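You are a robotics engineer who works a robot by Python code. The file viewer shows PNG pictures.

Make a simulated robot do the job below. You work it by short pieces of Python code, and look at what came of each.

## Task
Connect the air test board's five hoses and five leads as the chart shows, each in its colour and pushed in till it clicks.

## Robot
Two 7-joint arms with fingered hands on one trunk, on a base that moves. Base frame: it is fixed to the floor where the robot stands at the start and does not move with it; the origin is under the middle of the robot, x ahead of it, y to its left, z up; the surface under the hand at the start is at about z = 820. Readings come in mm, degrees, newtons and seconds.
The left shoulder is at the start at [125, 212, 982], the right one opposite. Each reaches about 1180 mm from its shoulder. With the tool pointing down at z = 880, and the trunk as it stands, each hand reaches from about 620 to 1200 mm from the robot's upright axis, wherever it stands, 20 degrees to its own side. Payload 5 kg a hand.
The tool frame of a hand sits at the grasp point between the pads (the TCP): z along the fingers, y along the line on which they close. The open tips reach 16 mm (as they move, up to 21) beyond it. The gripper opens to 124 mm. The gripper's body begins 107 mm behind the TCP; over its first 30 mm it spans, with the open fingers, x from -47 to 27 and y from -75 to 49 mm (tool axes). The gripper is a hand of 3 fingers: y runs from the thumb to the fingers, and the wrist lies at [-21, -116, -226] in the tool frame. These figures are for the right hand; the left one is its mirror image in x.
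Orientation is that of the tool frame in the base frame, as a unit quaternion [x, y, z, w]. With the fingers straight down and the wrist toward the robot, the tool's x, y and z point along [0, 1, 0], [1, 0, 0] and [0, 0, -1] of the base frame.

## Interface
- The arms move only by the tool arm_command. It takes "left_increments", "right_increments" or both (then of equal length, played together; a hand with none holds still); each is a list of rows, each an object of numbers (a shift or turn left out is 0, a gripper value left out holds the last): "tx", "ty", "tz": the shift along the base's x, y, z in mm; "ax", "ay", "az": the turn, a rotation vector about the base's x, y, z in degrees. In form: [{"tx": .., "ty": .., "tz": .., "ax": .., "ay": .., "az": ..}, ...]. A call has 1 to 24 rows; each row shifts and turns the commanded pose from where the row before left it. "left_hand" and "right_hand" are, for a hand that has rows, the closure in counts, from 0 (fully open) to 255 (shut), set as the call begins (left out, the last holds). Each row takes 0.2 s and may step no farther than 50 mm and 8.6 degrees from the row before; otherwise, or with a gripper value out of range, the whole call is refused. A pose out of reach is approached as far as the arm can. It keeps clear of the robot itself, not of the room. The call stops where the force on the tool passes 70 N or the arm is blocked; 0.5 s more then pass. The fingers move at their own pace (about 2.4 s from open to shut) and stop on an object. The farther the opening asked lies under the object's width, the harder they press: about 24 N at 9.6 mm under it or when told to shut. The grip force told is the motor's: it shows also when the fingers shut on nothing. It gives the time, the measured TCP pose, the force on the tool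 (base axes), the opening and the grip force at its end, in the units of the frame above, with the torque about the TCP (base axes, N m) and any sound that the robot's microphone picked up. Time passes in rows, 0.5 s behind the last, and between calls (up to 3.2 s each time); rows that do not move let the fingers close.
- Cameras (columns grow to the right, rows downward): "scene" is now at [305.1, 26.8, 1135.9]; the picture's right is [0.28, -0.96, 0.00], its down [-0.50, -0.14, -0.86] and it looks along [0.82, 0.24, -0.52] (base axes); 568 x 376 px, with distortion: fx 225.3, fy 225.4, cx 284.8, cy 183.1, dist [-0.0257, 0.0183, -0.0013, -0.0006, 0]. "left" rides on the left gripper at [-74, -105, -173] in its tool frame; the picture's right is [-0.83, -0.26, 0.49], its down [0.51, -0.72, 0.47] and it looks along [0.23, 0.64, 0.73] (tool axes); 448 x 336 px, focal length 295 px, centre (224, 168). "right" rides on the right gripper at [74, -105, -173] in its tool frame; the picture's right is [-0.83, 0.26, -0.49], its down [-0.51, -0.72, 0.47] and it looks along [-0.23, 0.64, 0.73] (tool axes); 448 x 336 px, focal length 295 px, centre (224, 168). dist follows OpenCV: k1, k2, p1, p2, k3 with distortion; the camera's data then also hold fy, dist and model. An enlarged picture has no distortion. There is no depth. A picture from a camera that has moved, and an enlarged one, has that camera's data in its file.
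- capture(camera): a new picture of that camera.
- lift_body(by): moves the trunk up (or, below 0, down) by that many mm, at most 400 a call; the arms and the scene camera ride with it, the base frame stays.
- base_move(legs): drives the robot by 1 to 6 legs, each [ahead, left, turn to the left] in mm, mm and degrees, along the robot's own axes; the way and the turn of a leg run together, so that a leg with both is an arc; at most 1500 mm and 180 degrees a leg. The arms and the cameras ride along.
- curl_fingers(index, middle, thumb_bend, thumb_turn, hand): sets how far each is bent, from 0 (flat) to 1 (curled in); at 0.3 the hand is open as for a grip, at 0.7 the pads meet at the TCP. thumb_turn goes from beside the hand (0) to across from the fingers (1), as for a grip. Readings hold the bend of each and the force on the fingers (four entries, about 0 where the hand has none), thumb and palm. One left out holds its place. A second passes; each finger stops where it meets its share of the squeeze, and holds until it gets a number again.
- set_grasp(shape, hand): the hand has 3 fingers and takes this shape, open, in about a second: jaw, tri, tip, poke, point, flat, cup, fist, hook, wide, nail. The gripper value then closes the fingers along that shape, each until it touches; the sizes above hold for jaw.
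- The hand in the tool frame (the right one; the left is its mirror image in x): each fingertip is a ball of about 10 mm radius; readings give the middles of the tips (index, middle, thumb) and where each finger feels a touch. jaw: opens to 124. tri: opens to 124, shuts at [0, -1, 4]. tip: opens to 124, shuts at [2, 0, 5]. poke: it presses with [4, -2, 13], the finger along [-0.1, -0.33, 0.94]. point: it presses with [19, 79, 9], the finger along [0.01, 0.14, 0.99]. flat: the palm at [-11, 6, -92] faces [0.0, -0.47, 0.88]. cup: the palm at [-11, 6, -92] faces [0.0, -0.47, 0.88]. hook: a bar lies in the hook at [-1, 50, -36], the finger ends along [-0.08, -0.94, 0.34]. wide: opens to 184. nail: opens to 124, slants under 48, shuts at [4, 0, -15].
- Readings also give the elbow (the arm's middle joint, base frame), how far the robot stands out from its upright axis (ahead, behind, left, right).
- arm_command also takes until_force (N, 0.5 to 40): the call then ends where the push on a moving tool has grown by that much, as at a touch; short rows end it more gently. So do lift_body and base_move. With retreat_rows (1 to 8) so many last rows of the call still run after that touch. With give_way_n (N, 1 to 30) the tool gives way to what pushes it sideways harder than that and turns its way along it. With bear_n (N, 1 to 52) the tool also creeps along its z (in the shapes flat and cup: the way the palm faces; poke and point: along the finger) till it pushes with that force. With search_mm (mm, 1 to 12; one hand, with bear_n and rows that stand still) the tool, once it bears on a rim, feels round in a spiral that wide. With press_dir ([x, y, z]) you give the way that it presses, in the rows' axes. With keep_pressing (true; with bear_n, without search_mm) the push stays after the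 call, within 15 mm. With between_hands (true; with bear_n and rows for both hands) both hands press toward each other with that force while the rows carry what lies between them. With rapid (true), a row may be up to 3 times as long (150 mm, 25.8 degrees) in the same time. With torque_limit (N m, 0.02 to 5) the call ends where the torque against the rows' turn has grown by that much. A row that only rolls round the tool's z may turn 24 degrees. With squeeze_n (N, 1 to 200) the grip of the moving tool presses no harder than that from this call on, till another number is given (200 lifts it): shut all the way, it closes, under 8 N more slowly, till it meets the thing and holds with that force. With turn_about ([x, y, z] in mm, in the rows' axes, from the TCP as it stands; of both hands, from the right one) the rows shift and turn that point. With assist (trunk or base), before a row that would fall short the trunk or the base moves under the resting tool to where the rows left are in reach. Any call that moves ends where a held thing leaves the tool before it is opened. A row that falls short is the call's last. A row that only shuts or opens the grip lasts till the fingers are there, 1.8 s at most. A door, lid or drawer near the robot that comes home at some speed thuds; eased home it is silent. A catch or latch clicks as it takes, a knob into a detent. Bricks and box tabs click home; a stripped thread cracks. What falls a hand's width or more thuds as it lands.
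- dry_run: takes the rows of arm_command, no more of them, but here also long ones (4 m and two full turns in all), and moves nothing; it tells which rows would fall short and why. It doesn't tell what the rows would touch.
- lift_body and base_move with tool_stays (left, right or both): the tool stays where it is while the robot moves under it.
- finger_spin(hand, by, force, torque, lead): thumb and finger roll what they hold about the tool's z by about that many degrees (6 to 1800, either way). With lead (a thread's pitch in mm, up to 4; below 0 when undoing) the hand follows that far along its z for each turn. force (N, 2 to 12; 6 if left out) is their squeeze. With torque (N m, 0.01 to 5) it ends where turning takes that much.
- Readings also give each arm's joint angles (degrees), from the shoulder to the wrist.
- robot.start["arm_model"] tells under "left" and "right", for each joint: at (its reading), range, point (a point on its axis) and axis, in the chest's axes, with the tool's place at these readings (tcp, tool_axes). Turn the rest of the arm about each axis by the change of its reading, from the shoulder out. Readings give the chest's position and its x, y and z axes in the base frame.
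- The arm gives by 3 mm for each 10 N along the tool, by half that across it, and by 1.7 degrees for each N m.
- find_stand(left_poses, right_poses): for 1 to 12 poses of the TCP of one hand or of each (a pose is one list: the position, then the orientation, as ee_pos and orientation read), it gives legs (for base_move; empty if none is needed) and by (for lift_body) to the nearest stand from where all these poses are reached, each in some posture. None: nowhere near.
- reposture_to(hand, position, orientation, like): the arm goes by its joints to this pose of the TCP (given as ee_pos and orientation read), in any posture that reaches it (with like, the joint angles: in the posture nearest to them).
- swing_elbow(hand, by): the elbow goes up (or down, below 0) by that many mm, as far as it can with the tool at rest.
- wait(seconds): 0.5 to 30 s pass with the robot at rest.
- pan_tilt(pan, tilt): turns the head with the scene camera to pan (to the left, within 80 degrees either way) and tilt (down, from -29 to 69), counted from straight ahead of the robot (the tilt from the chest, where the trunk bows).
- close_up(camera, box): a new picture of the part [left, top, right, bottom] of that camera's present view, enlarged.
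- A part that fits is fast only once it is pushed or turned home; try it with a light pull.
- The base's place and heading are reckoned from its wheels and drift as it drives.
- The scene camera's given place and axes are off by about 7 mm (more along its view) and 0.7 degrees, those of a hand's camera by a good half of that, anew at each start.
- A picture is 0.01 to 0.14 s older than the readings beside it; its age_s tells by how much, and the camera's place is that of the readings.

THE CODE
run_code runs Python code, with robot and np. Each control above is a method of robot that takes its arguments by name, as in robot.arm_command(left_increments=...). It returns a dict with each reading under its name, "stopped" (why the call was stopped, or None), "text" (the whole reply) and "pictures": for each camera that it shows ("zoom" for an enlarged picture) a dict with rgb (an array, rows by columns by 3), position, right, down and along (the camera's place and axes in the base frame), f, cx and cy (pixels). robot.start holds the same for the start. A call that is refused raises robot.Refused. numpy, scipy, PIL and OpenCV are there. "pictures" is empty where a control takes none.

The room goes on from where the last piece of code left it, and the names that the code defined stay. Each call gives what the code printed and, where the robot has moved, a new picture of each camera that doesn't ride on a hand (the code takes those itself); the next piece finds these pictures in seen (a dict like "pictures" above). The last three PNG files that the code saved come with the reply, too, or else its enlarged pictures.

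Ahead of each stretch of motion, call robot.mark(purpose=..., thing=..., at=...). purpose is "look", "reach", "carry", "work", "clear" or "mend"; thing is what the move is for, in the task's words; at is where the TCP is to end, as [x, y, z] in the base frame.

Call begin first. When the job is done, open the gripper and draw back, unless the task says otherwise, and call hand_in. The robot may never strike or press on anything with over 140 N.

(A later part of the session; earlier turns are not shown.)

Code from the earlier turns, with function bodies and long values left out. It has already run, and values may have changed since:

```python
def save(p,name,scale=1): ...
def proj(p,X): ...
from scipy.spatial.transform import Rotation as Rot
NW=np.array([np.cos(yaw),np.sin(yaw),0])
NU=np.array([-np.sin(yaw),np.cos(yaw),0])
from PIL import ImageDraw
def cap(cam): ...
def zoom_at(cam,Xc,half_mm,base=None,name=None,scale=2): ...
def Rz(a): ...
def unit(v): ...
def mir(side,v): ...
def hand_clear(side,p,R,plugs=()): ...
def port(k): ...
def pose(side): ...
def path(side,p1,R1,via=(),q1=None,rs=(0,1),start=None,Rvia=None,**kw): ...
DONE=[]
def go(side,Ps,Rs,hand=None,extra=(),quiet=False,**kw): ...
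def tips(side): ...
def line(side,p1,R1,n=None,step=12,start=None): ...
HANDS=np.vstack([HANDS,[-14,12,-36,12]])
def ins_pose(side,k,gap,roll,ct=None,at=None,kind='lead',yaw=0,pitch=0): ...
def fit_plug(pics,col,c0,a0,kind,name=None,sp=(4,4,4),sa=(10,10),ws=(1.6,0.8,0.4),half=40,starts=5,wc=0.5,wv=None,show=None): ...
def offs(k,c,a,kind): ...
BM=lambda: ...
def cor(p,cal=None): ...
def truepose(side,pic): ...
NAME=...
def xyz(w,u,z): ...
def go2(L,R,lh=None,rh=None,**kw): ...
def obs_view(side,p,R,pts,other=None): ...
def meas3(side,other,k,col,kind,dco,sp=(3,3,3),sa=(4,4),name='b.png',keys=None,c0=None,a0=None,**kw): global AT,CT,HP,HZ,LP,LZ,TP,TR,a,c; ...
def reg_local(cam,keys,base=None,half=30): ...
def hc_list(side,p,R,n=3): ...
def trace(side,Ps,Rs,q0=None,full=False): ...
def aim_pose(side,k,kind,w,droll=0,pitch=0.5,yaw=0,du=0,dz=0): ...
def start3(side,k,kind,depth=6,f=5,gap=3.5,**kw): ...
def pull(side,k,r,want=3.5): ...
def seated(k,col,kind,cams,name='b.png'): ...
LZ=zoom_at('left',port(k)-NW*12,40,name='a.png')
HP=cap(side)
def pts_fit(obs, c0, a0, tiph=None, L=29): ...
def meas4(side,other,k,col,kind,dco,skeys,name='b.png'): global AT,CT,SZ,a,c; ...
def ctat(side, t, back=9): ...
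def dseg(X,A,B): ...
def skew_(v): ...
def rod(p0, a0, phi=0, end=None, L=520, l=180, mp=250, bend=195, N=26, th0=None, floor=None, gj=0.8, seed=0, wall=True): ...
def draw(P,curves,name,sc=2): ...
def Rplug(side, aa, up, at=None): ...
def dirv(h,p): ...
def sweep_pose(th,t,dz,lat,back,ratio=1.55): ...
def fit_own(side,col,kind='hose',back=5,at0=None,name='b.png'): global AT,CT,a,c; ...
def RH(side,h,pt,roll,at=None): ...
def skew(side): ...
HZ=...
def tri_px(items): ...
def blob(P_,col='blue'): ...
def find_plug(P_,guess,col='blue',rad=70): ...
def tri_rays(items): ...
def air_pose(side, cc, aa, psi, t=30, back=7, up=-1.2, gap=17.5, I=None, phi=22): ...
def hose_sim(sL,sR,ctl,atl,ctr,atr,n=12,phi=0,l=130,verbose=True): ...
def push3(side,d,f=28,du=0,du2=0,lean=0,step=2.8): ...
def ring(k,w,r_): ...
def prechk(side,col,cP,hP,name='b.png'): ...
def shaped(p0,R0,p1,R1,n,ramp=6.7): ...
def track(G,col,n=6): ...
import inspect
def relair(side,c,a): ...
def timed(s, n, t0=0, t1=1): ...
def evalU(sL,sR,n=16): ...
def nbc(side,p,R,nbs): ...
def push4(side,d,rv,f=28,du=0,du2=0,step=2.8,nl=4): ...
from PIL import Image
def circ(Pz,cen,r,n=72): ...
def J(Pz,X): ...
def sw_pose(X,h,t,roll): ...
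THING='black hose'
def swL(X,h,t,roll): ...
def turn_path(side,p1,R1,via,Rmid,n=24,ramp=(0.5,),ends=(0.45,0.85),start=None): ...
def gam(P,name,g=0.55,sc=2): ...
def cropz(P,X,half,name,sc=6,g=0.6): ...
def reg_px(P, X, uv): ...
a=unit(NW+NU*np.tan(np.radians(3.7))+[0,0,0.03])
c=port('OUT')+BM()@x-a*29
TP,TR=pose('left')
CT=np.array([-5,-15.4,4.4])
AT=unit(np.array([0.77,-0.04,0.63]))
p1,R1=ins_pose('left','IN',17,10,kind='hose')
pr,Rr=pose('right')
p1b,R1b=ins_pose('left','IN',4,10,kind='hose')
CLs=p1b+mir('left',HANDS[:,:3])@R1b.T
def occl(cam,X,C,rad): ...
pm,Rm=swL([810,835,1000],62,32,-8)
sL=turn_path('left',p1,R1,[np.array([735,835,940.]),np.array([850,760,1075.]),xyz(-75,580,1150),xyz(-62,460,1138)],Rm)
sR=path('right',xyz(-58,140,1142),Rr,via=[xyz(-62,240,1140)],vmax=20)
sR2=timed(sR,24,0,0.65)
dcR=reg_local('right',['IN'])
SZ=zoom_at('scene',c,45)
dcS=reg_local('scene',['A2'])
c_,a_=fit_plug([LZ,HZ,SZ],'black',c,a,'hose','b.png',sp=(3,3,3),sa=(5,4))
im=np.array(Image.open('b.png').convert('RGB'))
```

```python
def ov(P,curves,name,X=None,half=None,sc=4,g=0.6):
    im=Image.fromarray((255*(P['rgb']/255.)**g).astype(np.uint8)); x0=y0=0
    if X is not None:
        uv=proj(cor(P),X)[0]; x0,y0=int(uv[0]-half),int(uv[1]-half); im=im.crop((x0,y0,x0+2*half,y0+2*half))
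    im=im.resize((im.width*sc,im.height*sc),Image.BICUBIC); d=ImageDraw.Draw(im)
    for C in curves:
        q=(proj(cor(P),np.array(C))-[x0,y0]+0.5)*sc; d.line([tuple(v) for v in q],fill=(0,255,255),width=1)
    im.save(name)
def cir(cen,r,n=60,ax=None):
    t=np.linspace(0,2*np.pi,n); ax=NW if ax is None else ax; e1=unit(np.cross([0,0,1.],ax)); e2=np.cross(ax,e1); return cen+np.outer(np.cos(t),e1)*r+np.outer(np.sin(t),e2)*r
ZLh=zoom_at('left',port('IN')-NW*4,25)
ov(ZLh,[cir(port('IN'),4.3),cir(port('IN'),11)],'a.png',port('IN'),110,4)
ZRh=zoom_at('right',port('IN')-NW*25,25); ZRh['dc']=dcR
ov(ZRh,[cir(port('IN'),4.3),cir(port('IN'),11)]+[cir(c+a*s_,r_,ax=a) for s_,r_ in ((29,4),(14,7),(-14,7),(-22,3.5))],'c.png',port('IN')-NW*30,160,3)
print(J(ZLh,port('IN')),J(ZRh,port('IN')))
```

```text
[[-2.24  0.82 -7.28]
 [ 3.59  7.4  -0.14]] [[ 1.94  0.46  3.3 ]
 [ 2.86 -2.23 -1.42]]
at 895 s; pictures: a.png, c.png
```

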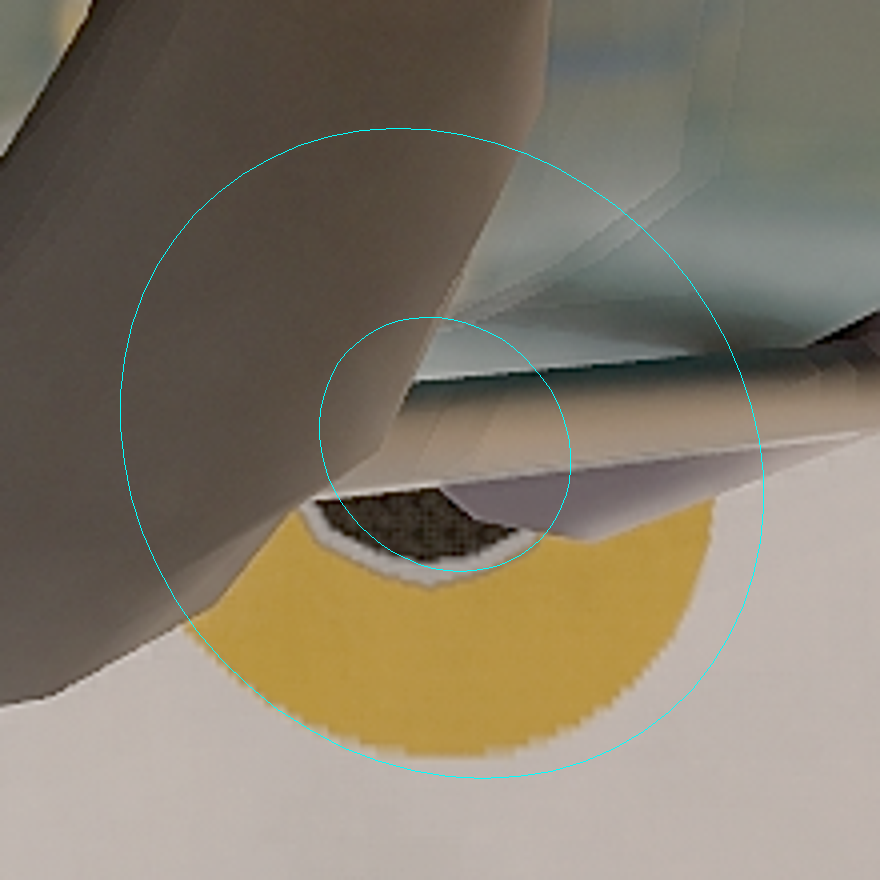

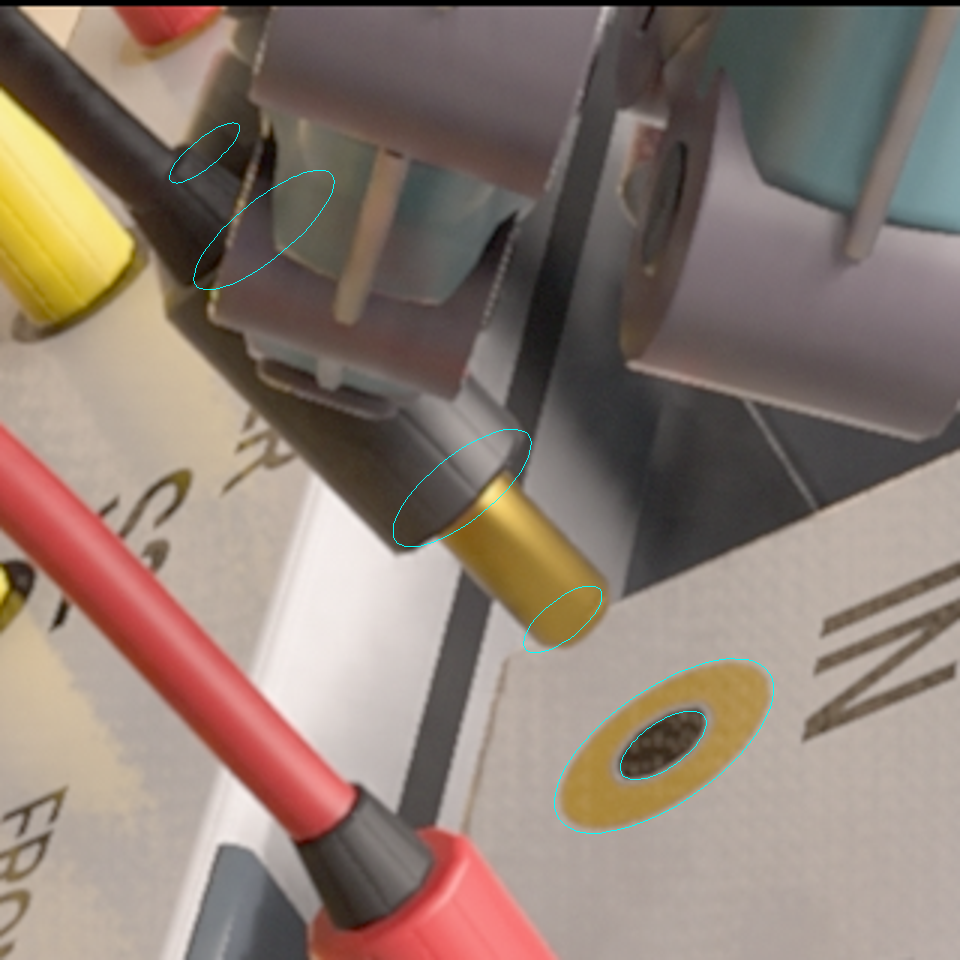

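```python
dcLm=np.array([1.0,0.25,0,0,0,0.])
def meas5(side,other,k,col,dcs,dco,dcS,c0,a0,name='b.png',sp=(3,3,3),sa=(5,6)):
    global LZ,HZ,SZ,HP,TP,TR,c,a,CT,AT
    HP=cap(side); HP['dc']=dcs; HZ=zoom_at(side,c0,45,HP); HZ['dc']=dcs
    LZ=zoom_at(other,(c0+port(k))/2,45); LZ['dc']=dco; SZ=zoom_at('scene',c0,45); SZ['dc']=dcS
    TP,TR=truepose(side,HP)
    c,a=fit_plug([LZ,HZ,SZ],col,c0,a0,'hose',name,sp=sp,sa=sa); offs(k,c,a,'hose'); CT,AT=TR.T@(c-TP),TR.T@a; print('CT',CT,'AT',AT)
    im=np.array(Image.open(name).convert('RGB')); Image.fromarray((255*(im/255.)**0.55).astype(np.uint8)).save(name)
ZLh['dc']=dcLm; ov(ZLh,[cir(port('IN'),4.3),cir(port('IN'),10.6)],'a.png',port('IN'),110,2)
meas5('left','right','IN','black',dcLm,dcR,dcS,c_-[0,0,1.0],unit(a_+[0,0,0.08]))
ZRh=zoom_at('right',port('IN')-NW*25,25); ZRh['dc']=dcR
ov(ZRh,[cir(port('IN'),4.3),cir(port('IN'),11)]+[cir(c+a*s_,r_,ax=a) for s_,r_ in ((29,4),(14,7),(-14,7),(-22,3.5))],'c.png',port('IN')-NW*30,160,3)
```

```text
fit shift [ 2.84 -0.47 -1.22  0.31  3.89] score 0.27 2nd [-0.96 -0.31  0.13 -4.23  2.31]
tip-port: w -16.56 u -5.51 z 3.64 axis yaw -1.6 pitch 12.8
CT [ -5.53 -11.62   7.85] AT [0.89 0.02 0.45]
at 902 s; pictures: a.png, b.png, c.png
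```

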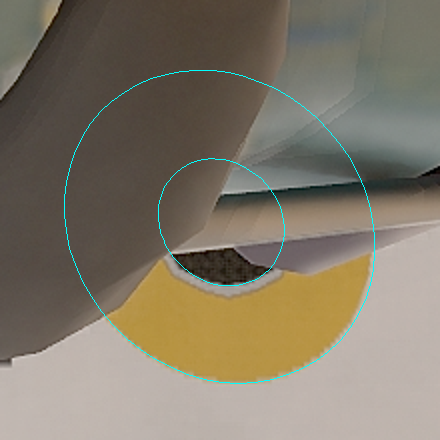

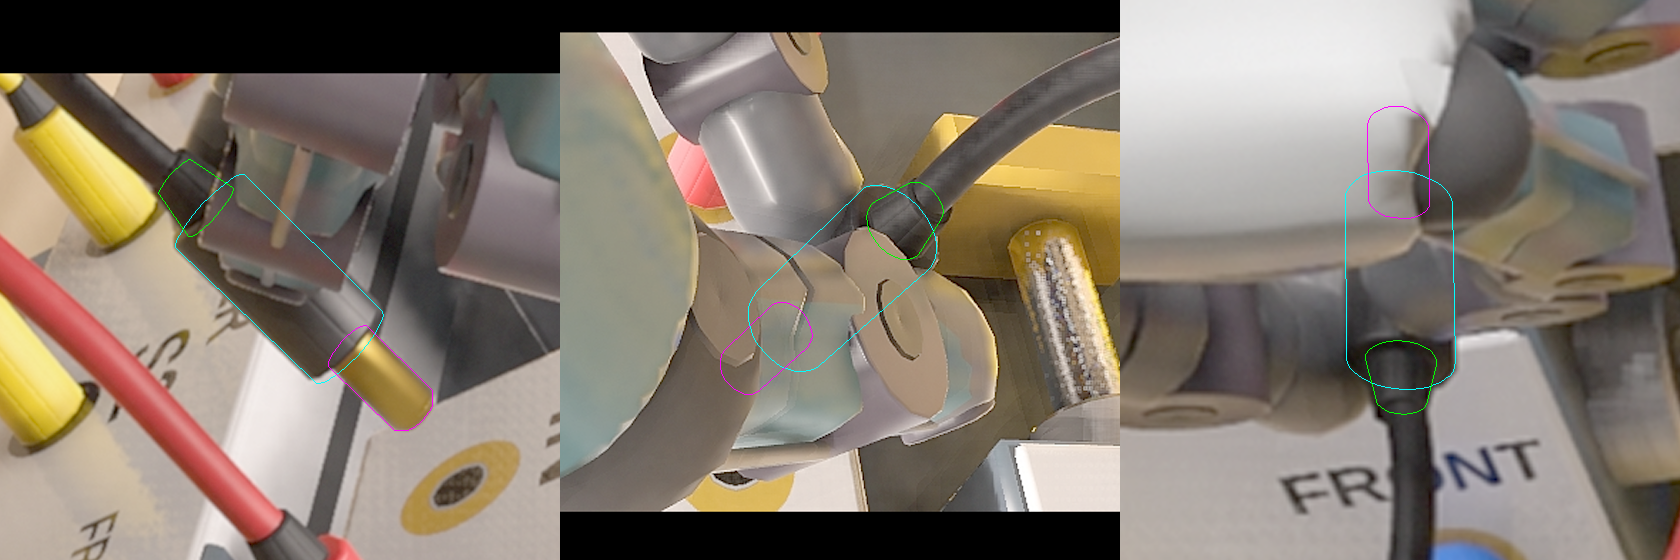

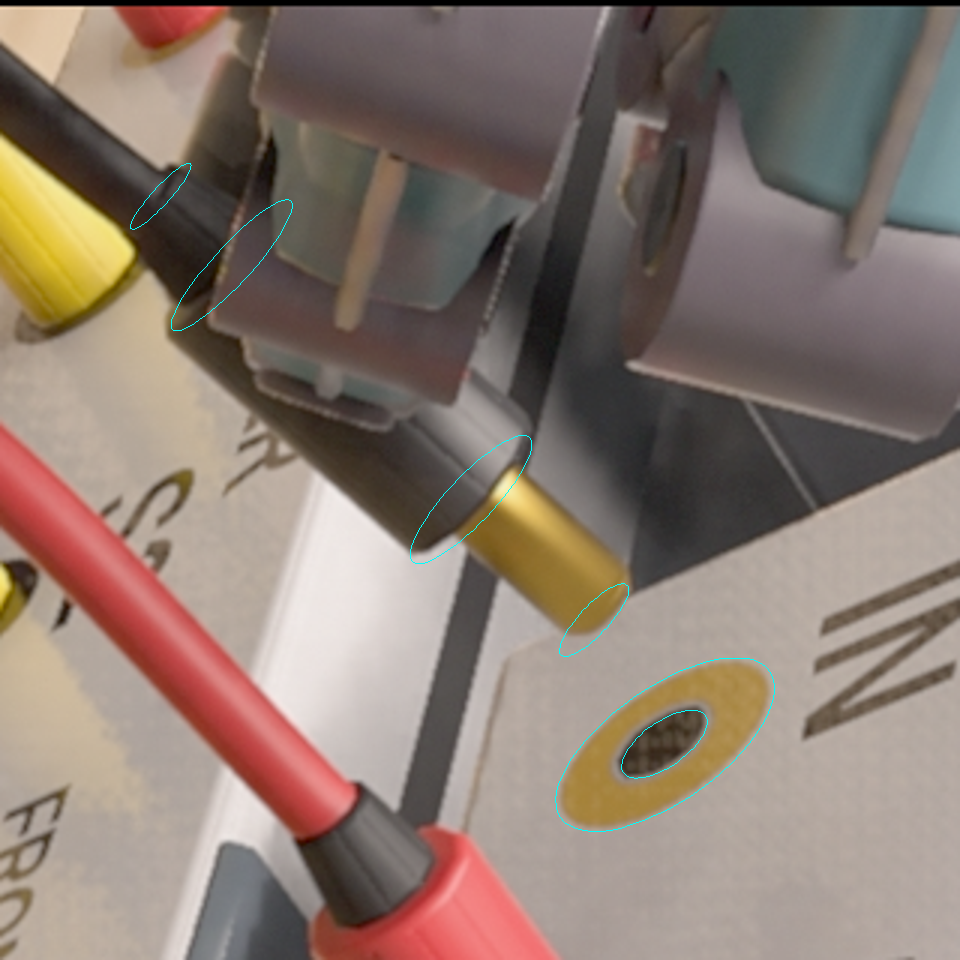

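```python
mT=np.array([-11.9,-15.0,0.3]); nT=unit(np.array([0.2,0.93,-0.3]))
def crept(c0,a0,deg,TP,TR):
    n=TR@nT; piv=c0-a0*7; n=n*np.sign(np.cross(n,a0)[2]); dR=Rot.from_rotvec(n*np.radians(deg)).as_matrix(); return piv+dR@(c0-piv),dR@a0
c,a=crept(c,a,4.8,TP,TR)
piv=c-a*18; a=unit(a+NU*np.tan(np.radians(1.5))); c=piv+a*18; offs('IN',c,a,'hose')
pa,Ra=aim_pose('left','IN','hose',-6.5,droll=0,pitch=-0.5,yaw=0,dz=-2.0)
print(hc_list('left',pa,Ra),hc_list('left',pa+NW*21.5,Ra),nbc('left',pa+NW*21.5,Ra,['A1']))
robot.mark(purpose='carry',thing='black hose to VALVE IN',at=[float(x) for x in pa.round()])
Rb=cap('right'); Sb=cap('scene')
r=go('left',*line('left',pa,Ra,4,start=(TP,TR)),until_force=4)
ZR=zoom_at('right',port('IN')-NW*20,12,Rb); ZS=zoom_at('scene',port('IN')-NW*22,12,Sb); 
oR=cropz(ZR,port('IN')-NW*26,120,'a.png',4); oS=cropz(ZS,port('IN')-NW*28,60,'b.png',8); print(oR,oS,ZR.get('age_s'))
```

```text
tip-port: w -17.25 u -2.81 z 6.17 axis yaw 2.2 pitch 17.0
[(13, 21.8), (17, 24.0), (11, 33.2)] [(13, 0.7), (17, 2.5), (11, 11.7)] {'A1': (24, 12)}
t 903.5 stop:  []
 p [971.5, 469.2, 1091.4] F [0.4, -0.1, -0.5] M [0.01, -0.01, -0.04] open 12.8 grip 15.1
 q [94.7, 63.7, -86.4, 109.7, 106.3, -40.2, -57.2] el [565.4, 904.2, 1314.7] tips [[-7.5, -1.2, -3.9], [11.4, -3.8, -56.6], [-13.8, -27.7, 6.0]] ff [15.9, 0.0, 0.0, 0.1, 14.1, 0.0] touch [[-11.0, -5.5, 4.0], None, [-13.0, -19.4, 5.7]]
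(91, 29, 4) (221, 136, 8) 0.04
at 904 s; pictures: scene, a.png, b.png
```

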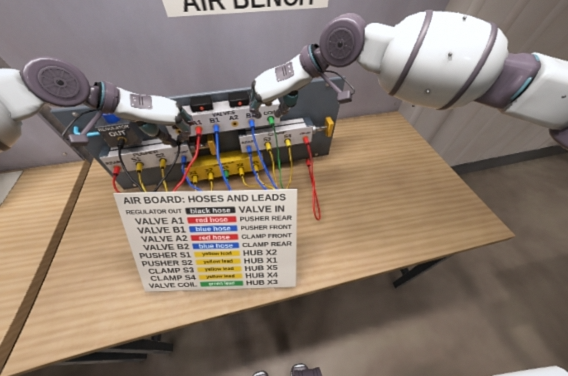

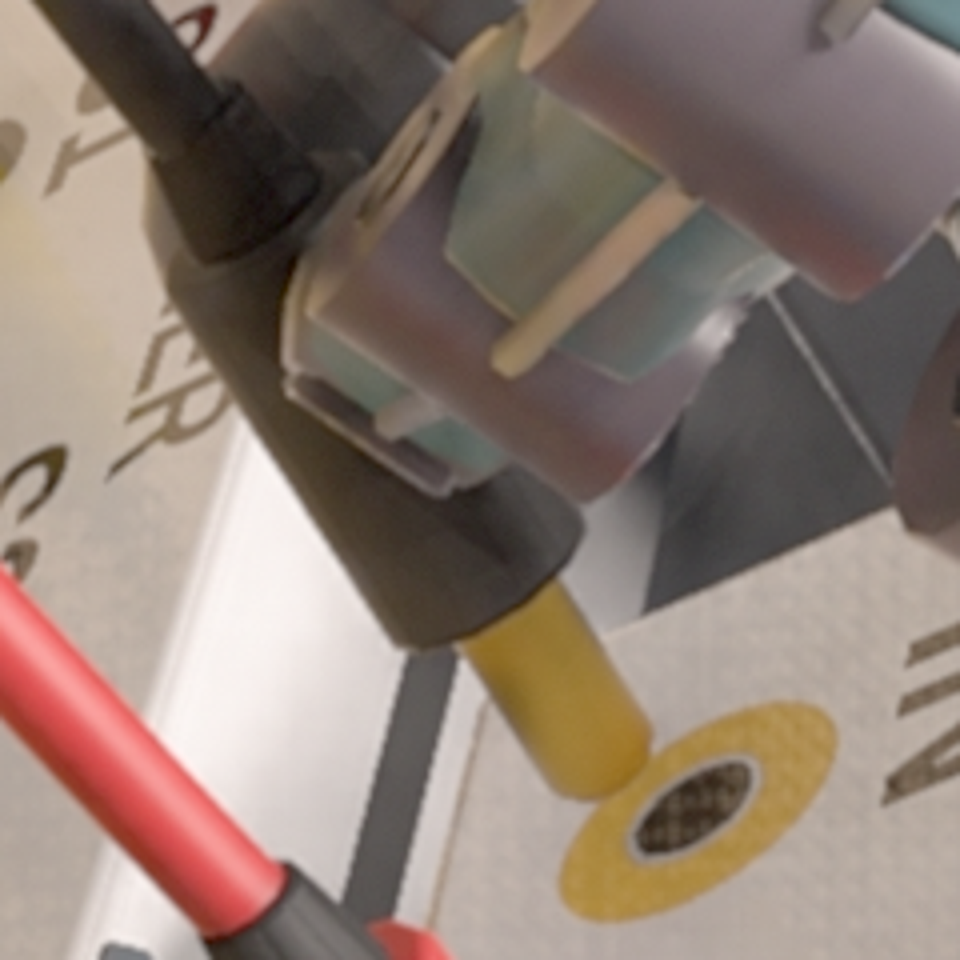

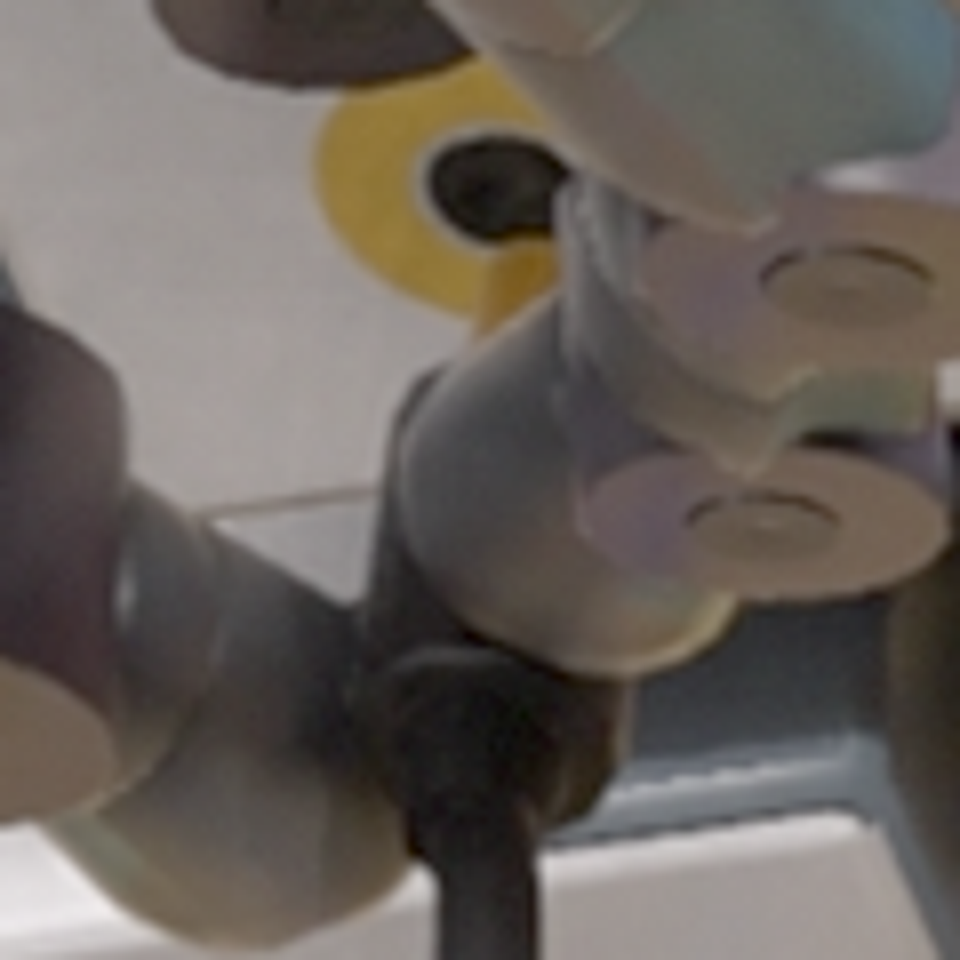

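```python
def tri_rel(k,hS,pS,hR,pR,scS=8,scR=4,x0=(-10,0,0)):
    from scipy.optimize import least_squares
    P0=port(k); qs,qr=cor(ZS),cor(ZR)
    def f(x):
        X=P0+BM()@x
        return np.r_[((proj(qs,X)[0]-proj(qs,P0)[0])-(np.array(pS)-hS)/scS)/0.5,((proj(qr,X)[0]-proj(qr,P0)[0])-(np.array(pR)-hR)/scR)/0.8]
    s=least_squares(f,x0); return s.x,s.fun
xt,e=tri_rel('IN',(503,187),(553,288),(695,808),(603,762)); print(xt,e)
xb,e=tri_rel('IN',(503,187),(495,743),(695,808),(258,228),x0=(-50,0,0)); print(xb,e,np.linalg.norm(xt-xb))
d=xt-xb; print('yaw',np.degrees(np.arctan2(d[1],d[0])),'pitch',np.degrees(np.arctan2(d[2],d[0])))
```

```text
[-7.03 -2.33 -2.5 ] [-0.07 -0.34 -0.3  -0.03]
[-49.42  -0.9   -2.01] [-0.11 -0.4  -0.36 -0.03] 42.408154758065706
yaw -1.9335342950825885 pitch -0.6683036313868281
at 904 s; pictures: none, as the robot has not moved
```

```python
a=unit(BM()@d); c=port('IN')+BM()@xt-a*29; TP,TR=pose('left'); CT,AT=TR.T@(c-TP),TR.T@a; print(CT,AT)
print(hc_list('left',*aim_pose('left','IN','hose',15,pitch=2,yaw=0)))
r=start3('left','IN','hose',depth=9,f=4.5,gap=3.0,pitch=1.8,yaw=-0.3,dz=-0.5)
ZR=zoom_at('right',port('IN')-NW*20,12,Rb); ZS=zoom_at('scene',port('IN')-NW*22,12,Sb); 
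oR=cropz(ZR,port('IN')-NW*20,120,'a.png',4); oS=cropz(ZS,port('IN')-NW*22,60,'b.png',8); print(oR,oS)
```

```text
[-6.57 -9.91  7.64] [ 0.92 -0.    0.38]
[(13, 1.4), (17, 3.4), (11, 13.3)]
t 905.9 stop: stopped in row 9 (left hand): the force on the tool changed by as much as was asked; the commanded pose now lies on the row's line, as far along as the tool got []
 p [982.5, 472.4, 1092.6] F [0.2, 0.2, 0.2] M [0.02, 0.01, -0.03] open 12.7 grip 15.1
 q [94.6, 63.6, -86.4, 109.8, 102.8, -38.1, -55.0] el [565.9, 906.7, 1312.9] tips [[-7.5, -1.2, -3.9], [11.4, -3.8, -56.6], [-13.8, -27.7, 6.0]] ff [15.6, 0.1, 0.0, 0.1, 14.0, 0.1] touch [[-10.9, -5.2, 4.0], None, [-13.6, -18.7, 6.2]]
 F [0.22 0.18 0.2 ]
(103, 49, 4) (222, 128, 8)
at 906 s; pictures: scene, a.png, b.png
```

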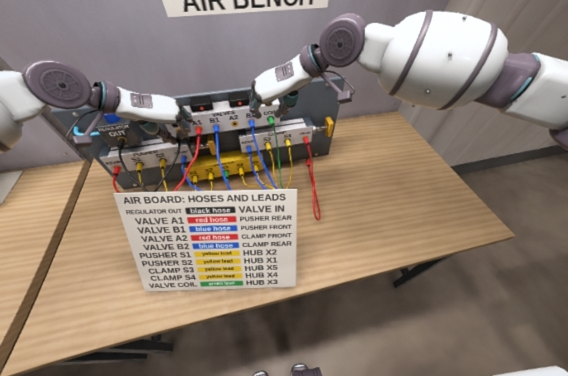

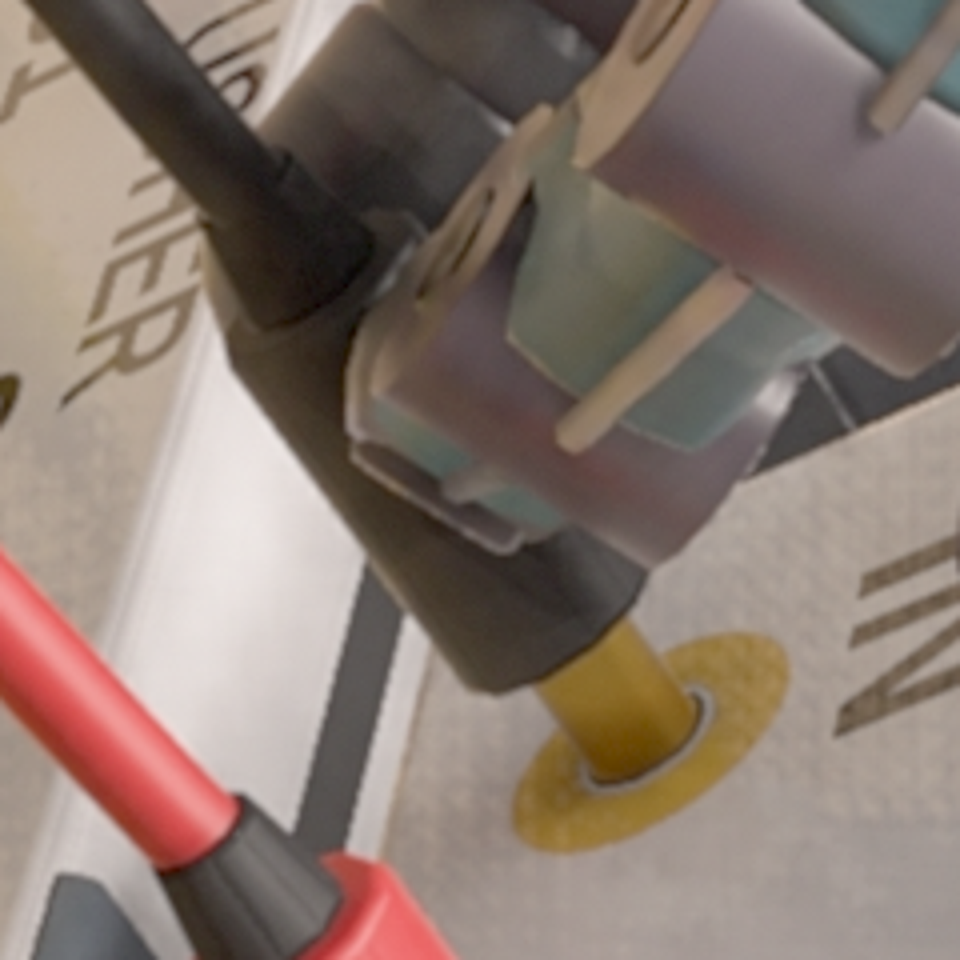

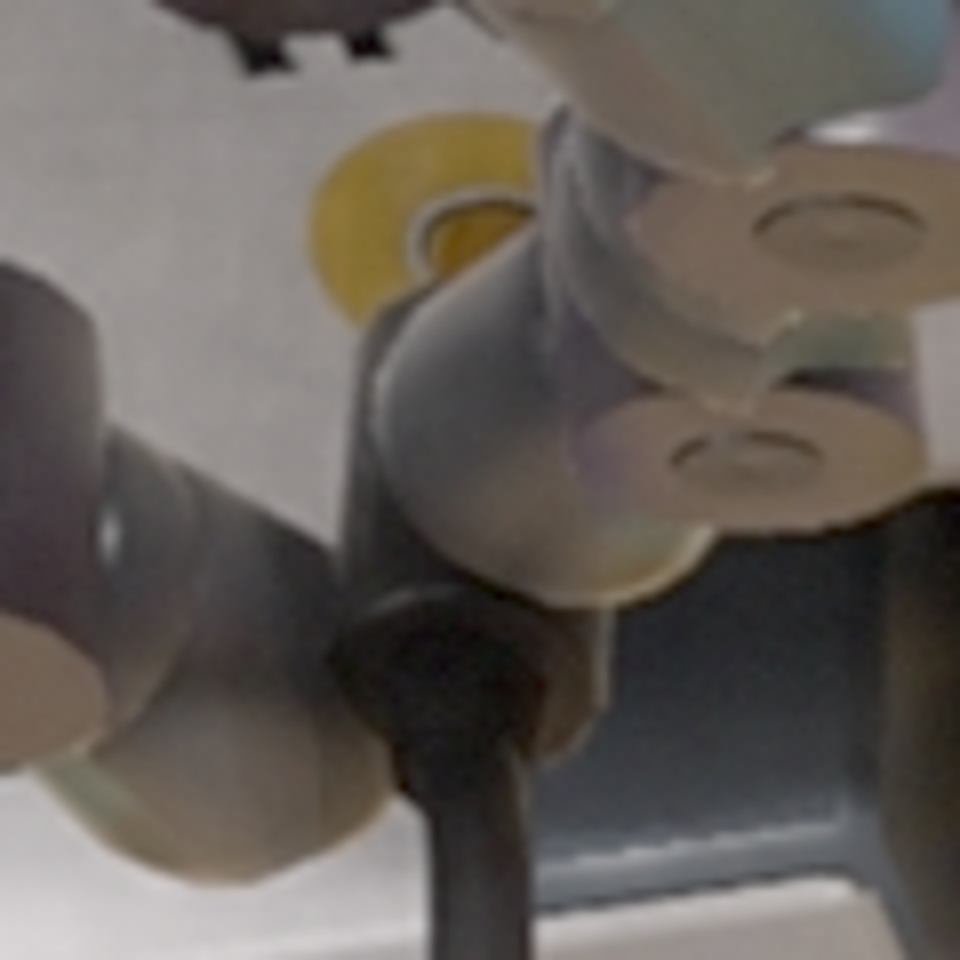

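```python
p,R=pose('left'); T=np.array(tips('left')); ax=unit(T[0]-T[2]); mid=(T[0]+T[2])/2; ax=ax*np.sign(np.cross(ax,NW)@(-R[:,2])); print(ax@BM(),(R[:,1]@BM()))
rv=ax*4-NU*3
dR=Rot.from_rotvec(np.radians(rv)).as_matrix(); pe=mid+dR@(p-mid)+NW*10.5; print(hc_list('left',pe,dR@R))
robot.mark(purpose='work',thing=THING+' into '+NAME['IN'],at=[float(x) for x in pe.round()])
r=push4('left',14,rv,f=16,du=0.3,du2=1.2)
ZR=zoom_at('right',port('IN')-NW*20,12,Rb); ZS=zoom_at('scene',port('IN')-NW*22,12,Sb); 
oR=cropz(ZR,port('IN')-NW*20,120,'a.png',4); oS=cropz(ZS,port('IN')-NW*22,60,'b.png',8); print(oR,oS,hc_list('left',*pose('left')))
```

```text
[ 0.05 -0.84  0.54] [-0.01 -0.99  0.15]
[(13, 5.2), (17, 7.9), (11, 17.4)]
stop None [] F(wuz) [-12.21  -1.8    1.9 ] open 13.3 grip 16.0 tips [[-8.6, -0.1, -3.1], [-17.2, -25.8, 6.2]] ff [17.9, 0.1, 0.1, 0.0, 14.3, 0.0] [[-12.0, -4.0, 5.5], None, [-16.3, -18.2, 4.9]]
(106, 57, 4) (222, 127, 8) [(13, 6.2), (17, 8.6), (11, 18.2)]
at 908 s; pictures: scene, a.png, b.png
```

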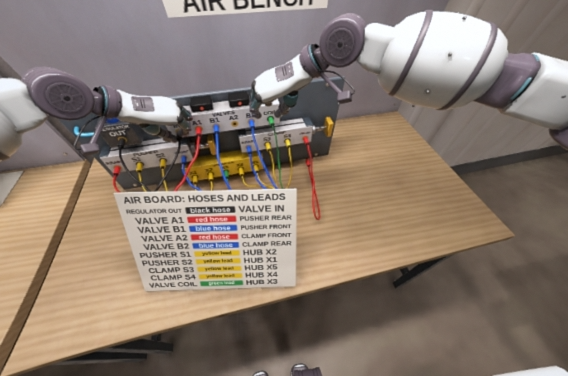

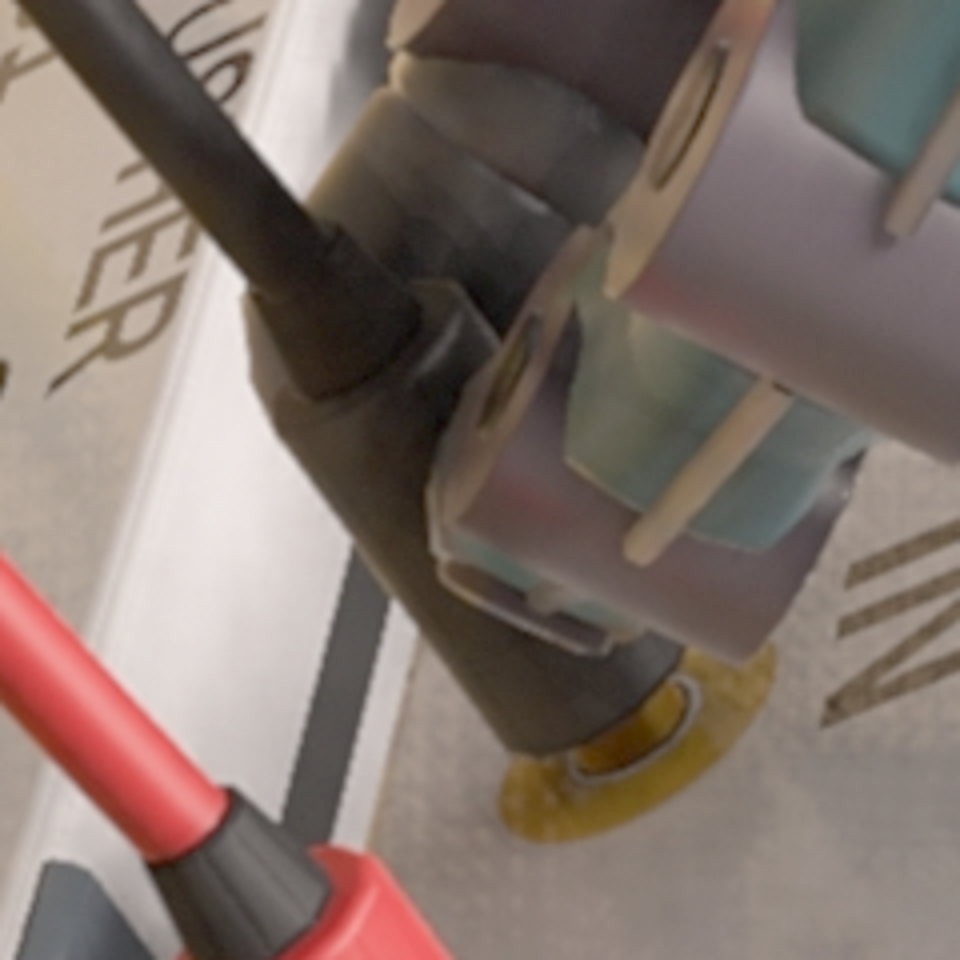

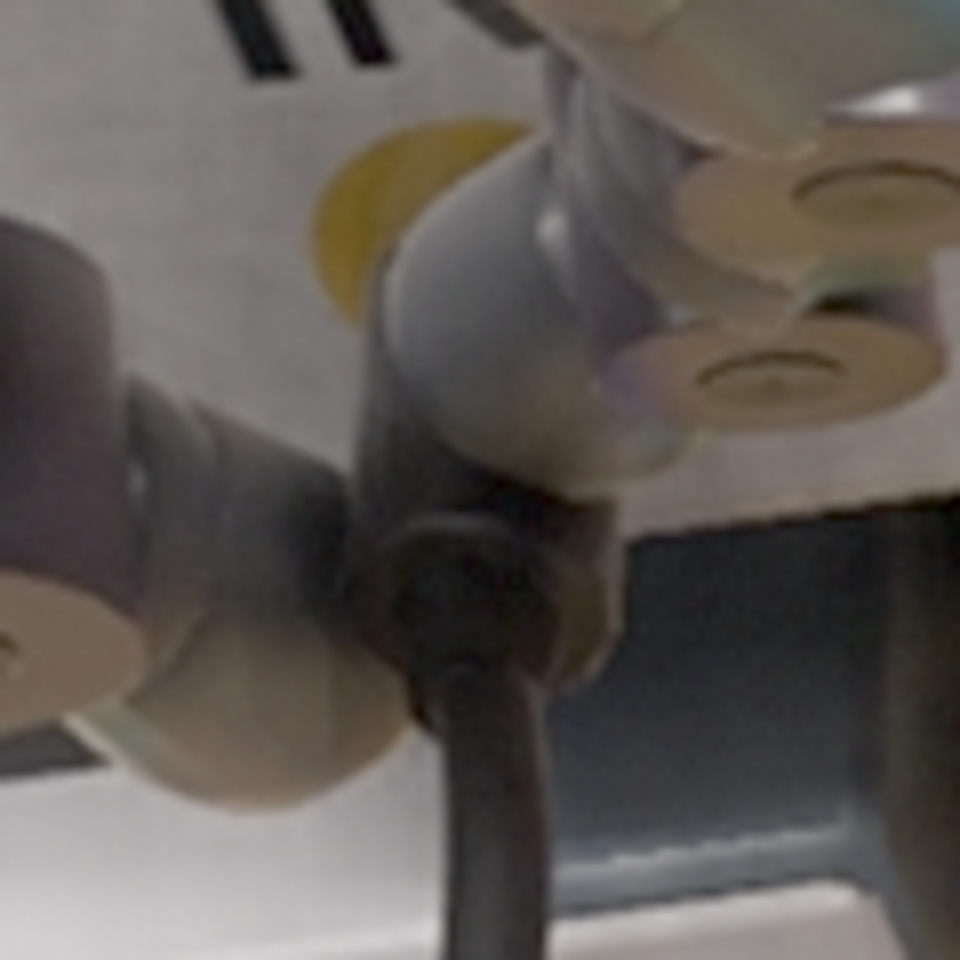

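```python
r=push4('left',8.5,ax*2-NU*1.5,f=11,du=0,du2=0.2,step=2.2,nl=3)
ZR=zoom_at('right',port('IN')-NW*20,12,Rb); ZS=zoom_at('scene',port('IN')-NW*22,12,Sb); 
oR=cropz(ZR,port('IN')-NW*20,120,'a.png',4); oS=cropz(ZS,port('IN')-NW*22,60,'b.png',8); print(oR,oS,hc_list('left',*pose('left')))
```

```text
stop None ['heard: snap'] F(wuz) [-16.57  -1.1    2.1 ] open 13.7 grip 16.1 tips [[-8.6, -0.1, -3.1], [-18.6, -25.0, 6.1]] ff [18.1, 0.0, 0.1, 0.0, 14.9, 0.0] [[-12.2, -3.0, 5.4], None, [-17.7, -17.4, 5.0]]
(103, 55, 4) (223, 127, 8) [(13, 1.8), (17, 3.8), (11, 13.0)]
at 909 s; pictures: scene, a.png, b.png
```

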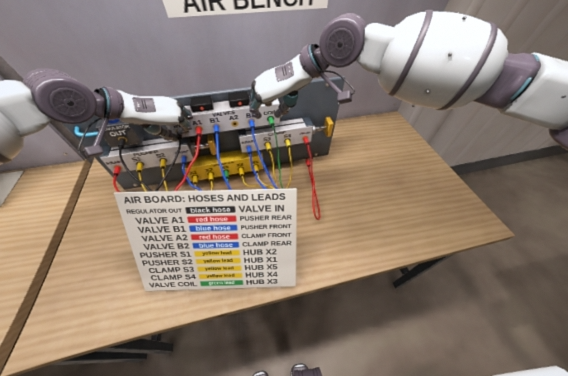

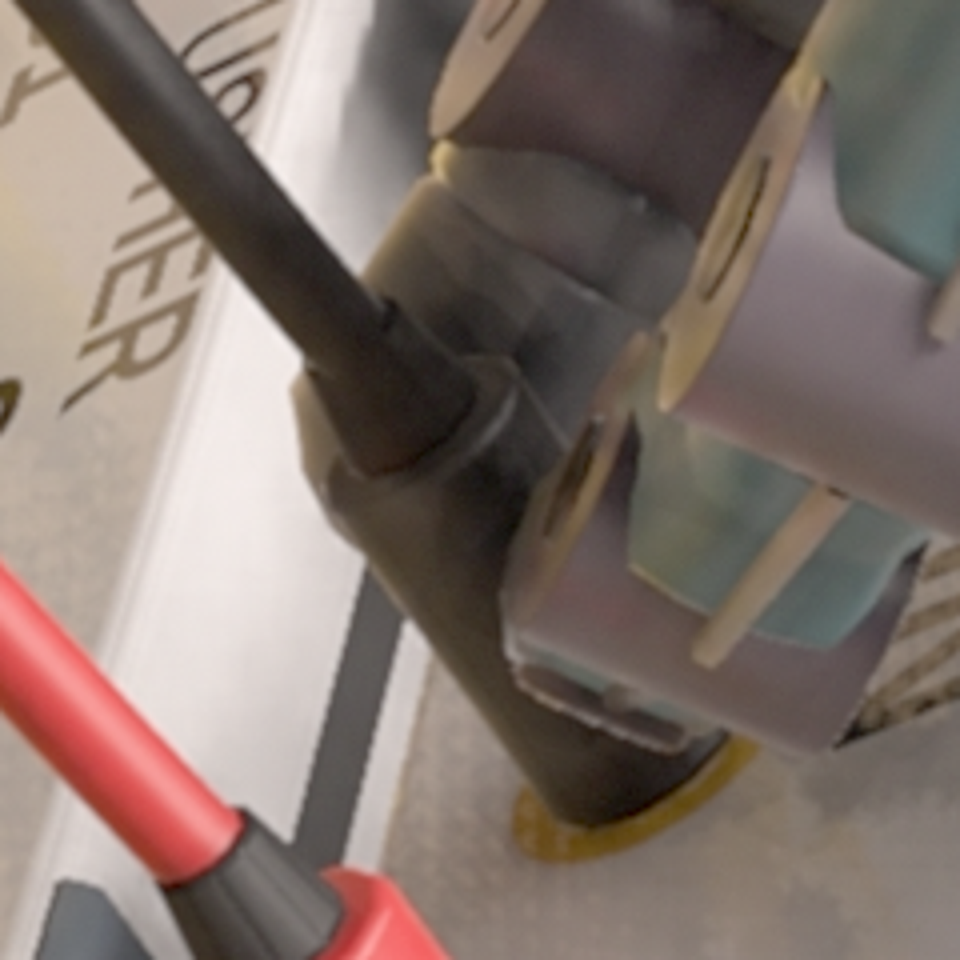

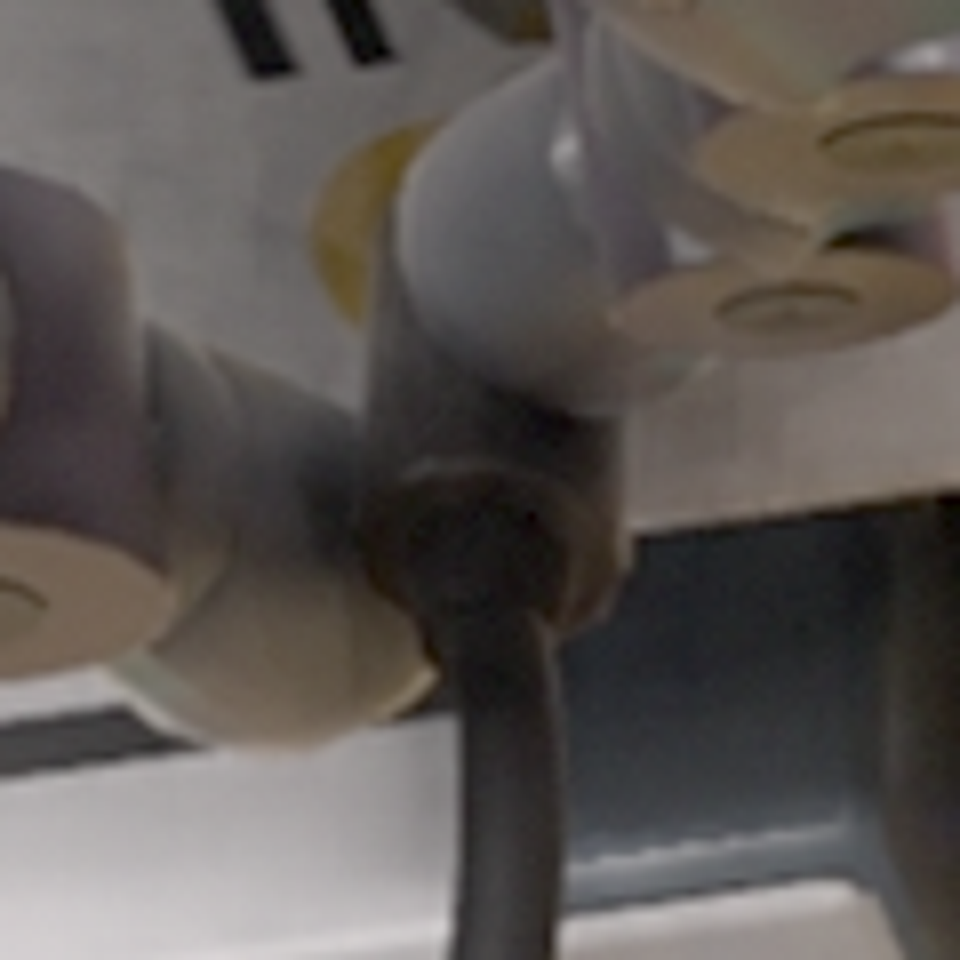

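```python
r=pull('left','IN',r,want=3.5)
dcS=reg_local('scene',['A2'])
seated('IN','black','hose',[('right',dcR),('scene',dcS)],name='c.png')
ZR=zoom_at('right',port('IN')-NW*20,12,Rb); oR=cropz(ZR,port('IN')-NW*20,120,'a.png',4)
```

```text
stop None [] F(wuz) [ 2.05 -1.69  2.4 ] M [0.01, -0.01, -0.04] open 13.4 grip 16.2 p [995.3, 474.3, 1095.3] tips [-8.2, 0.1, -2.9] [-17.7, -25.3, 6.3] ff [18.1, 0.0, 0.1, 0.1, 13.9, 0.0]
reg scene ['A2'] [ 0.01  0.02  0.01 -0.    0.   -0.  ] rms 0.00
fit shift [-0.34  0.11  0.01  1.67  0.3 ] score 0.25 2nd [-0.    0.02 -0.01  0.05 -0.05]
IN tip-port: w 14.14 u 0.95 z 0.17 axis yaw 1.7 pitch 0.3
at 910 s; pictures: scene, c.png, a.png
```

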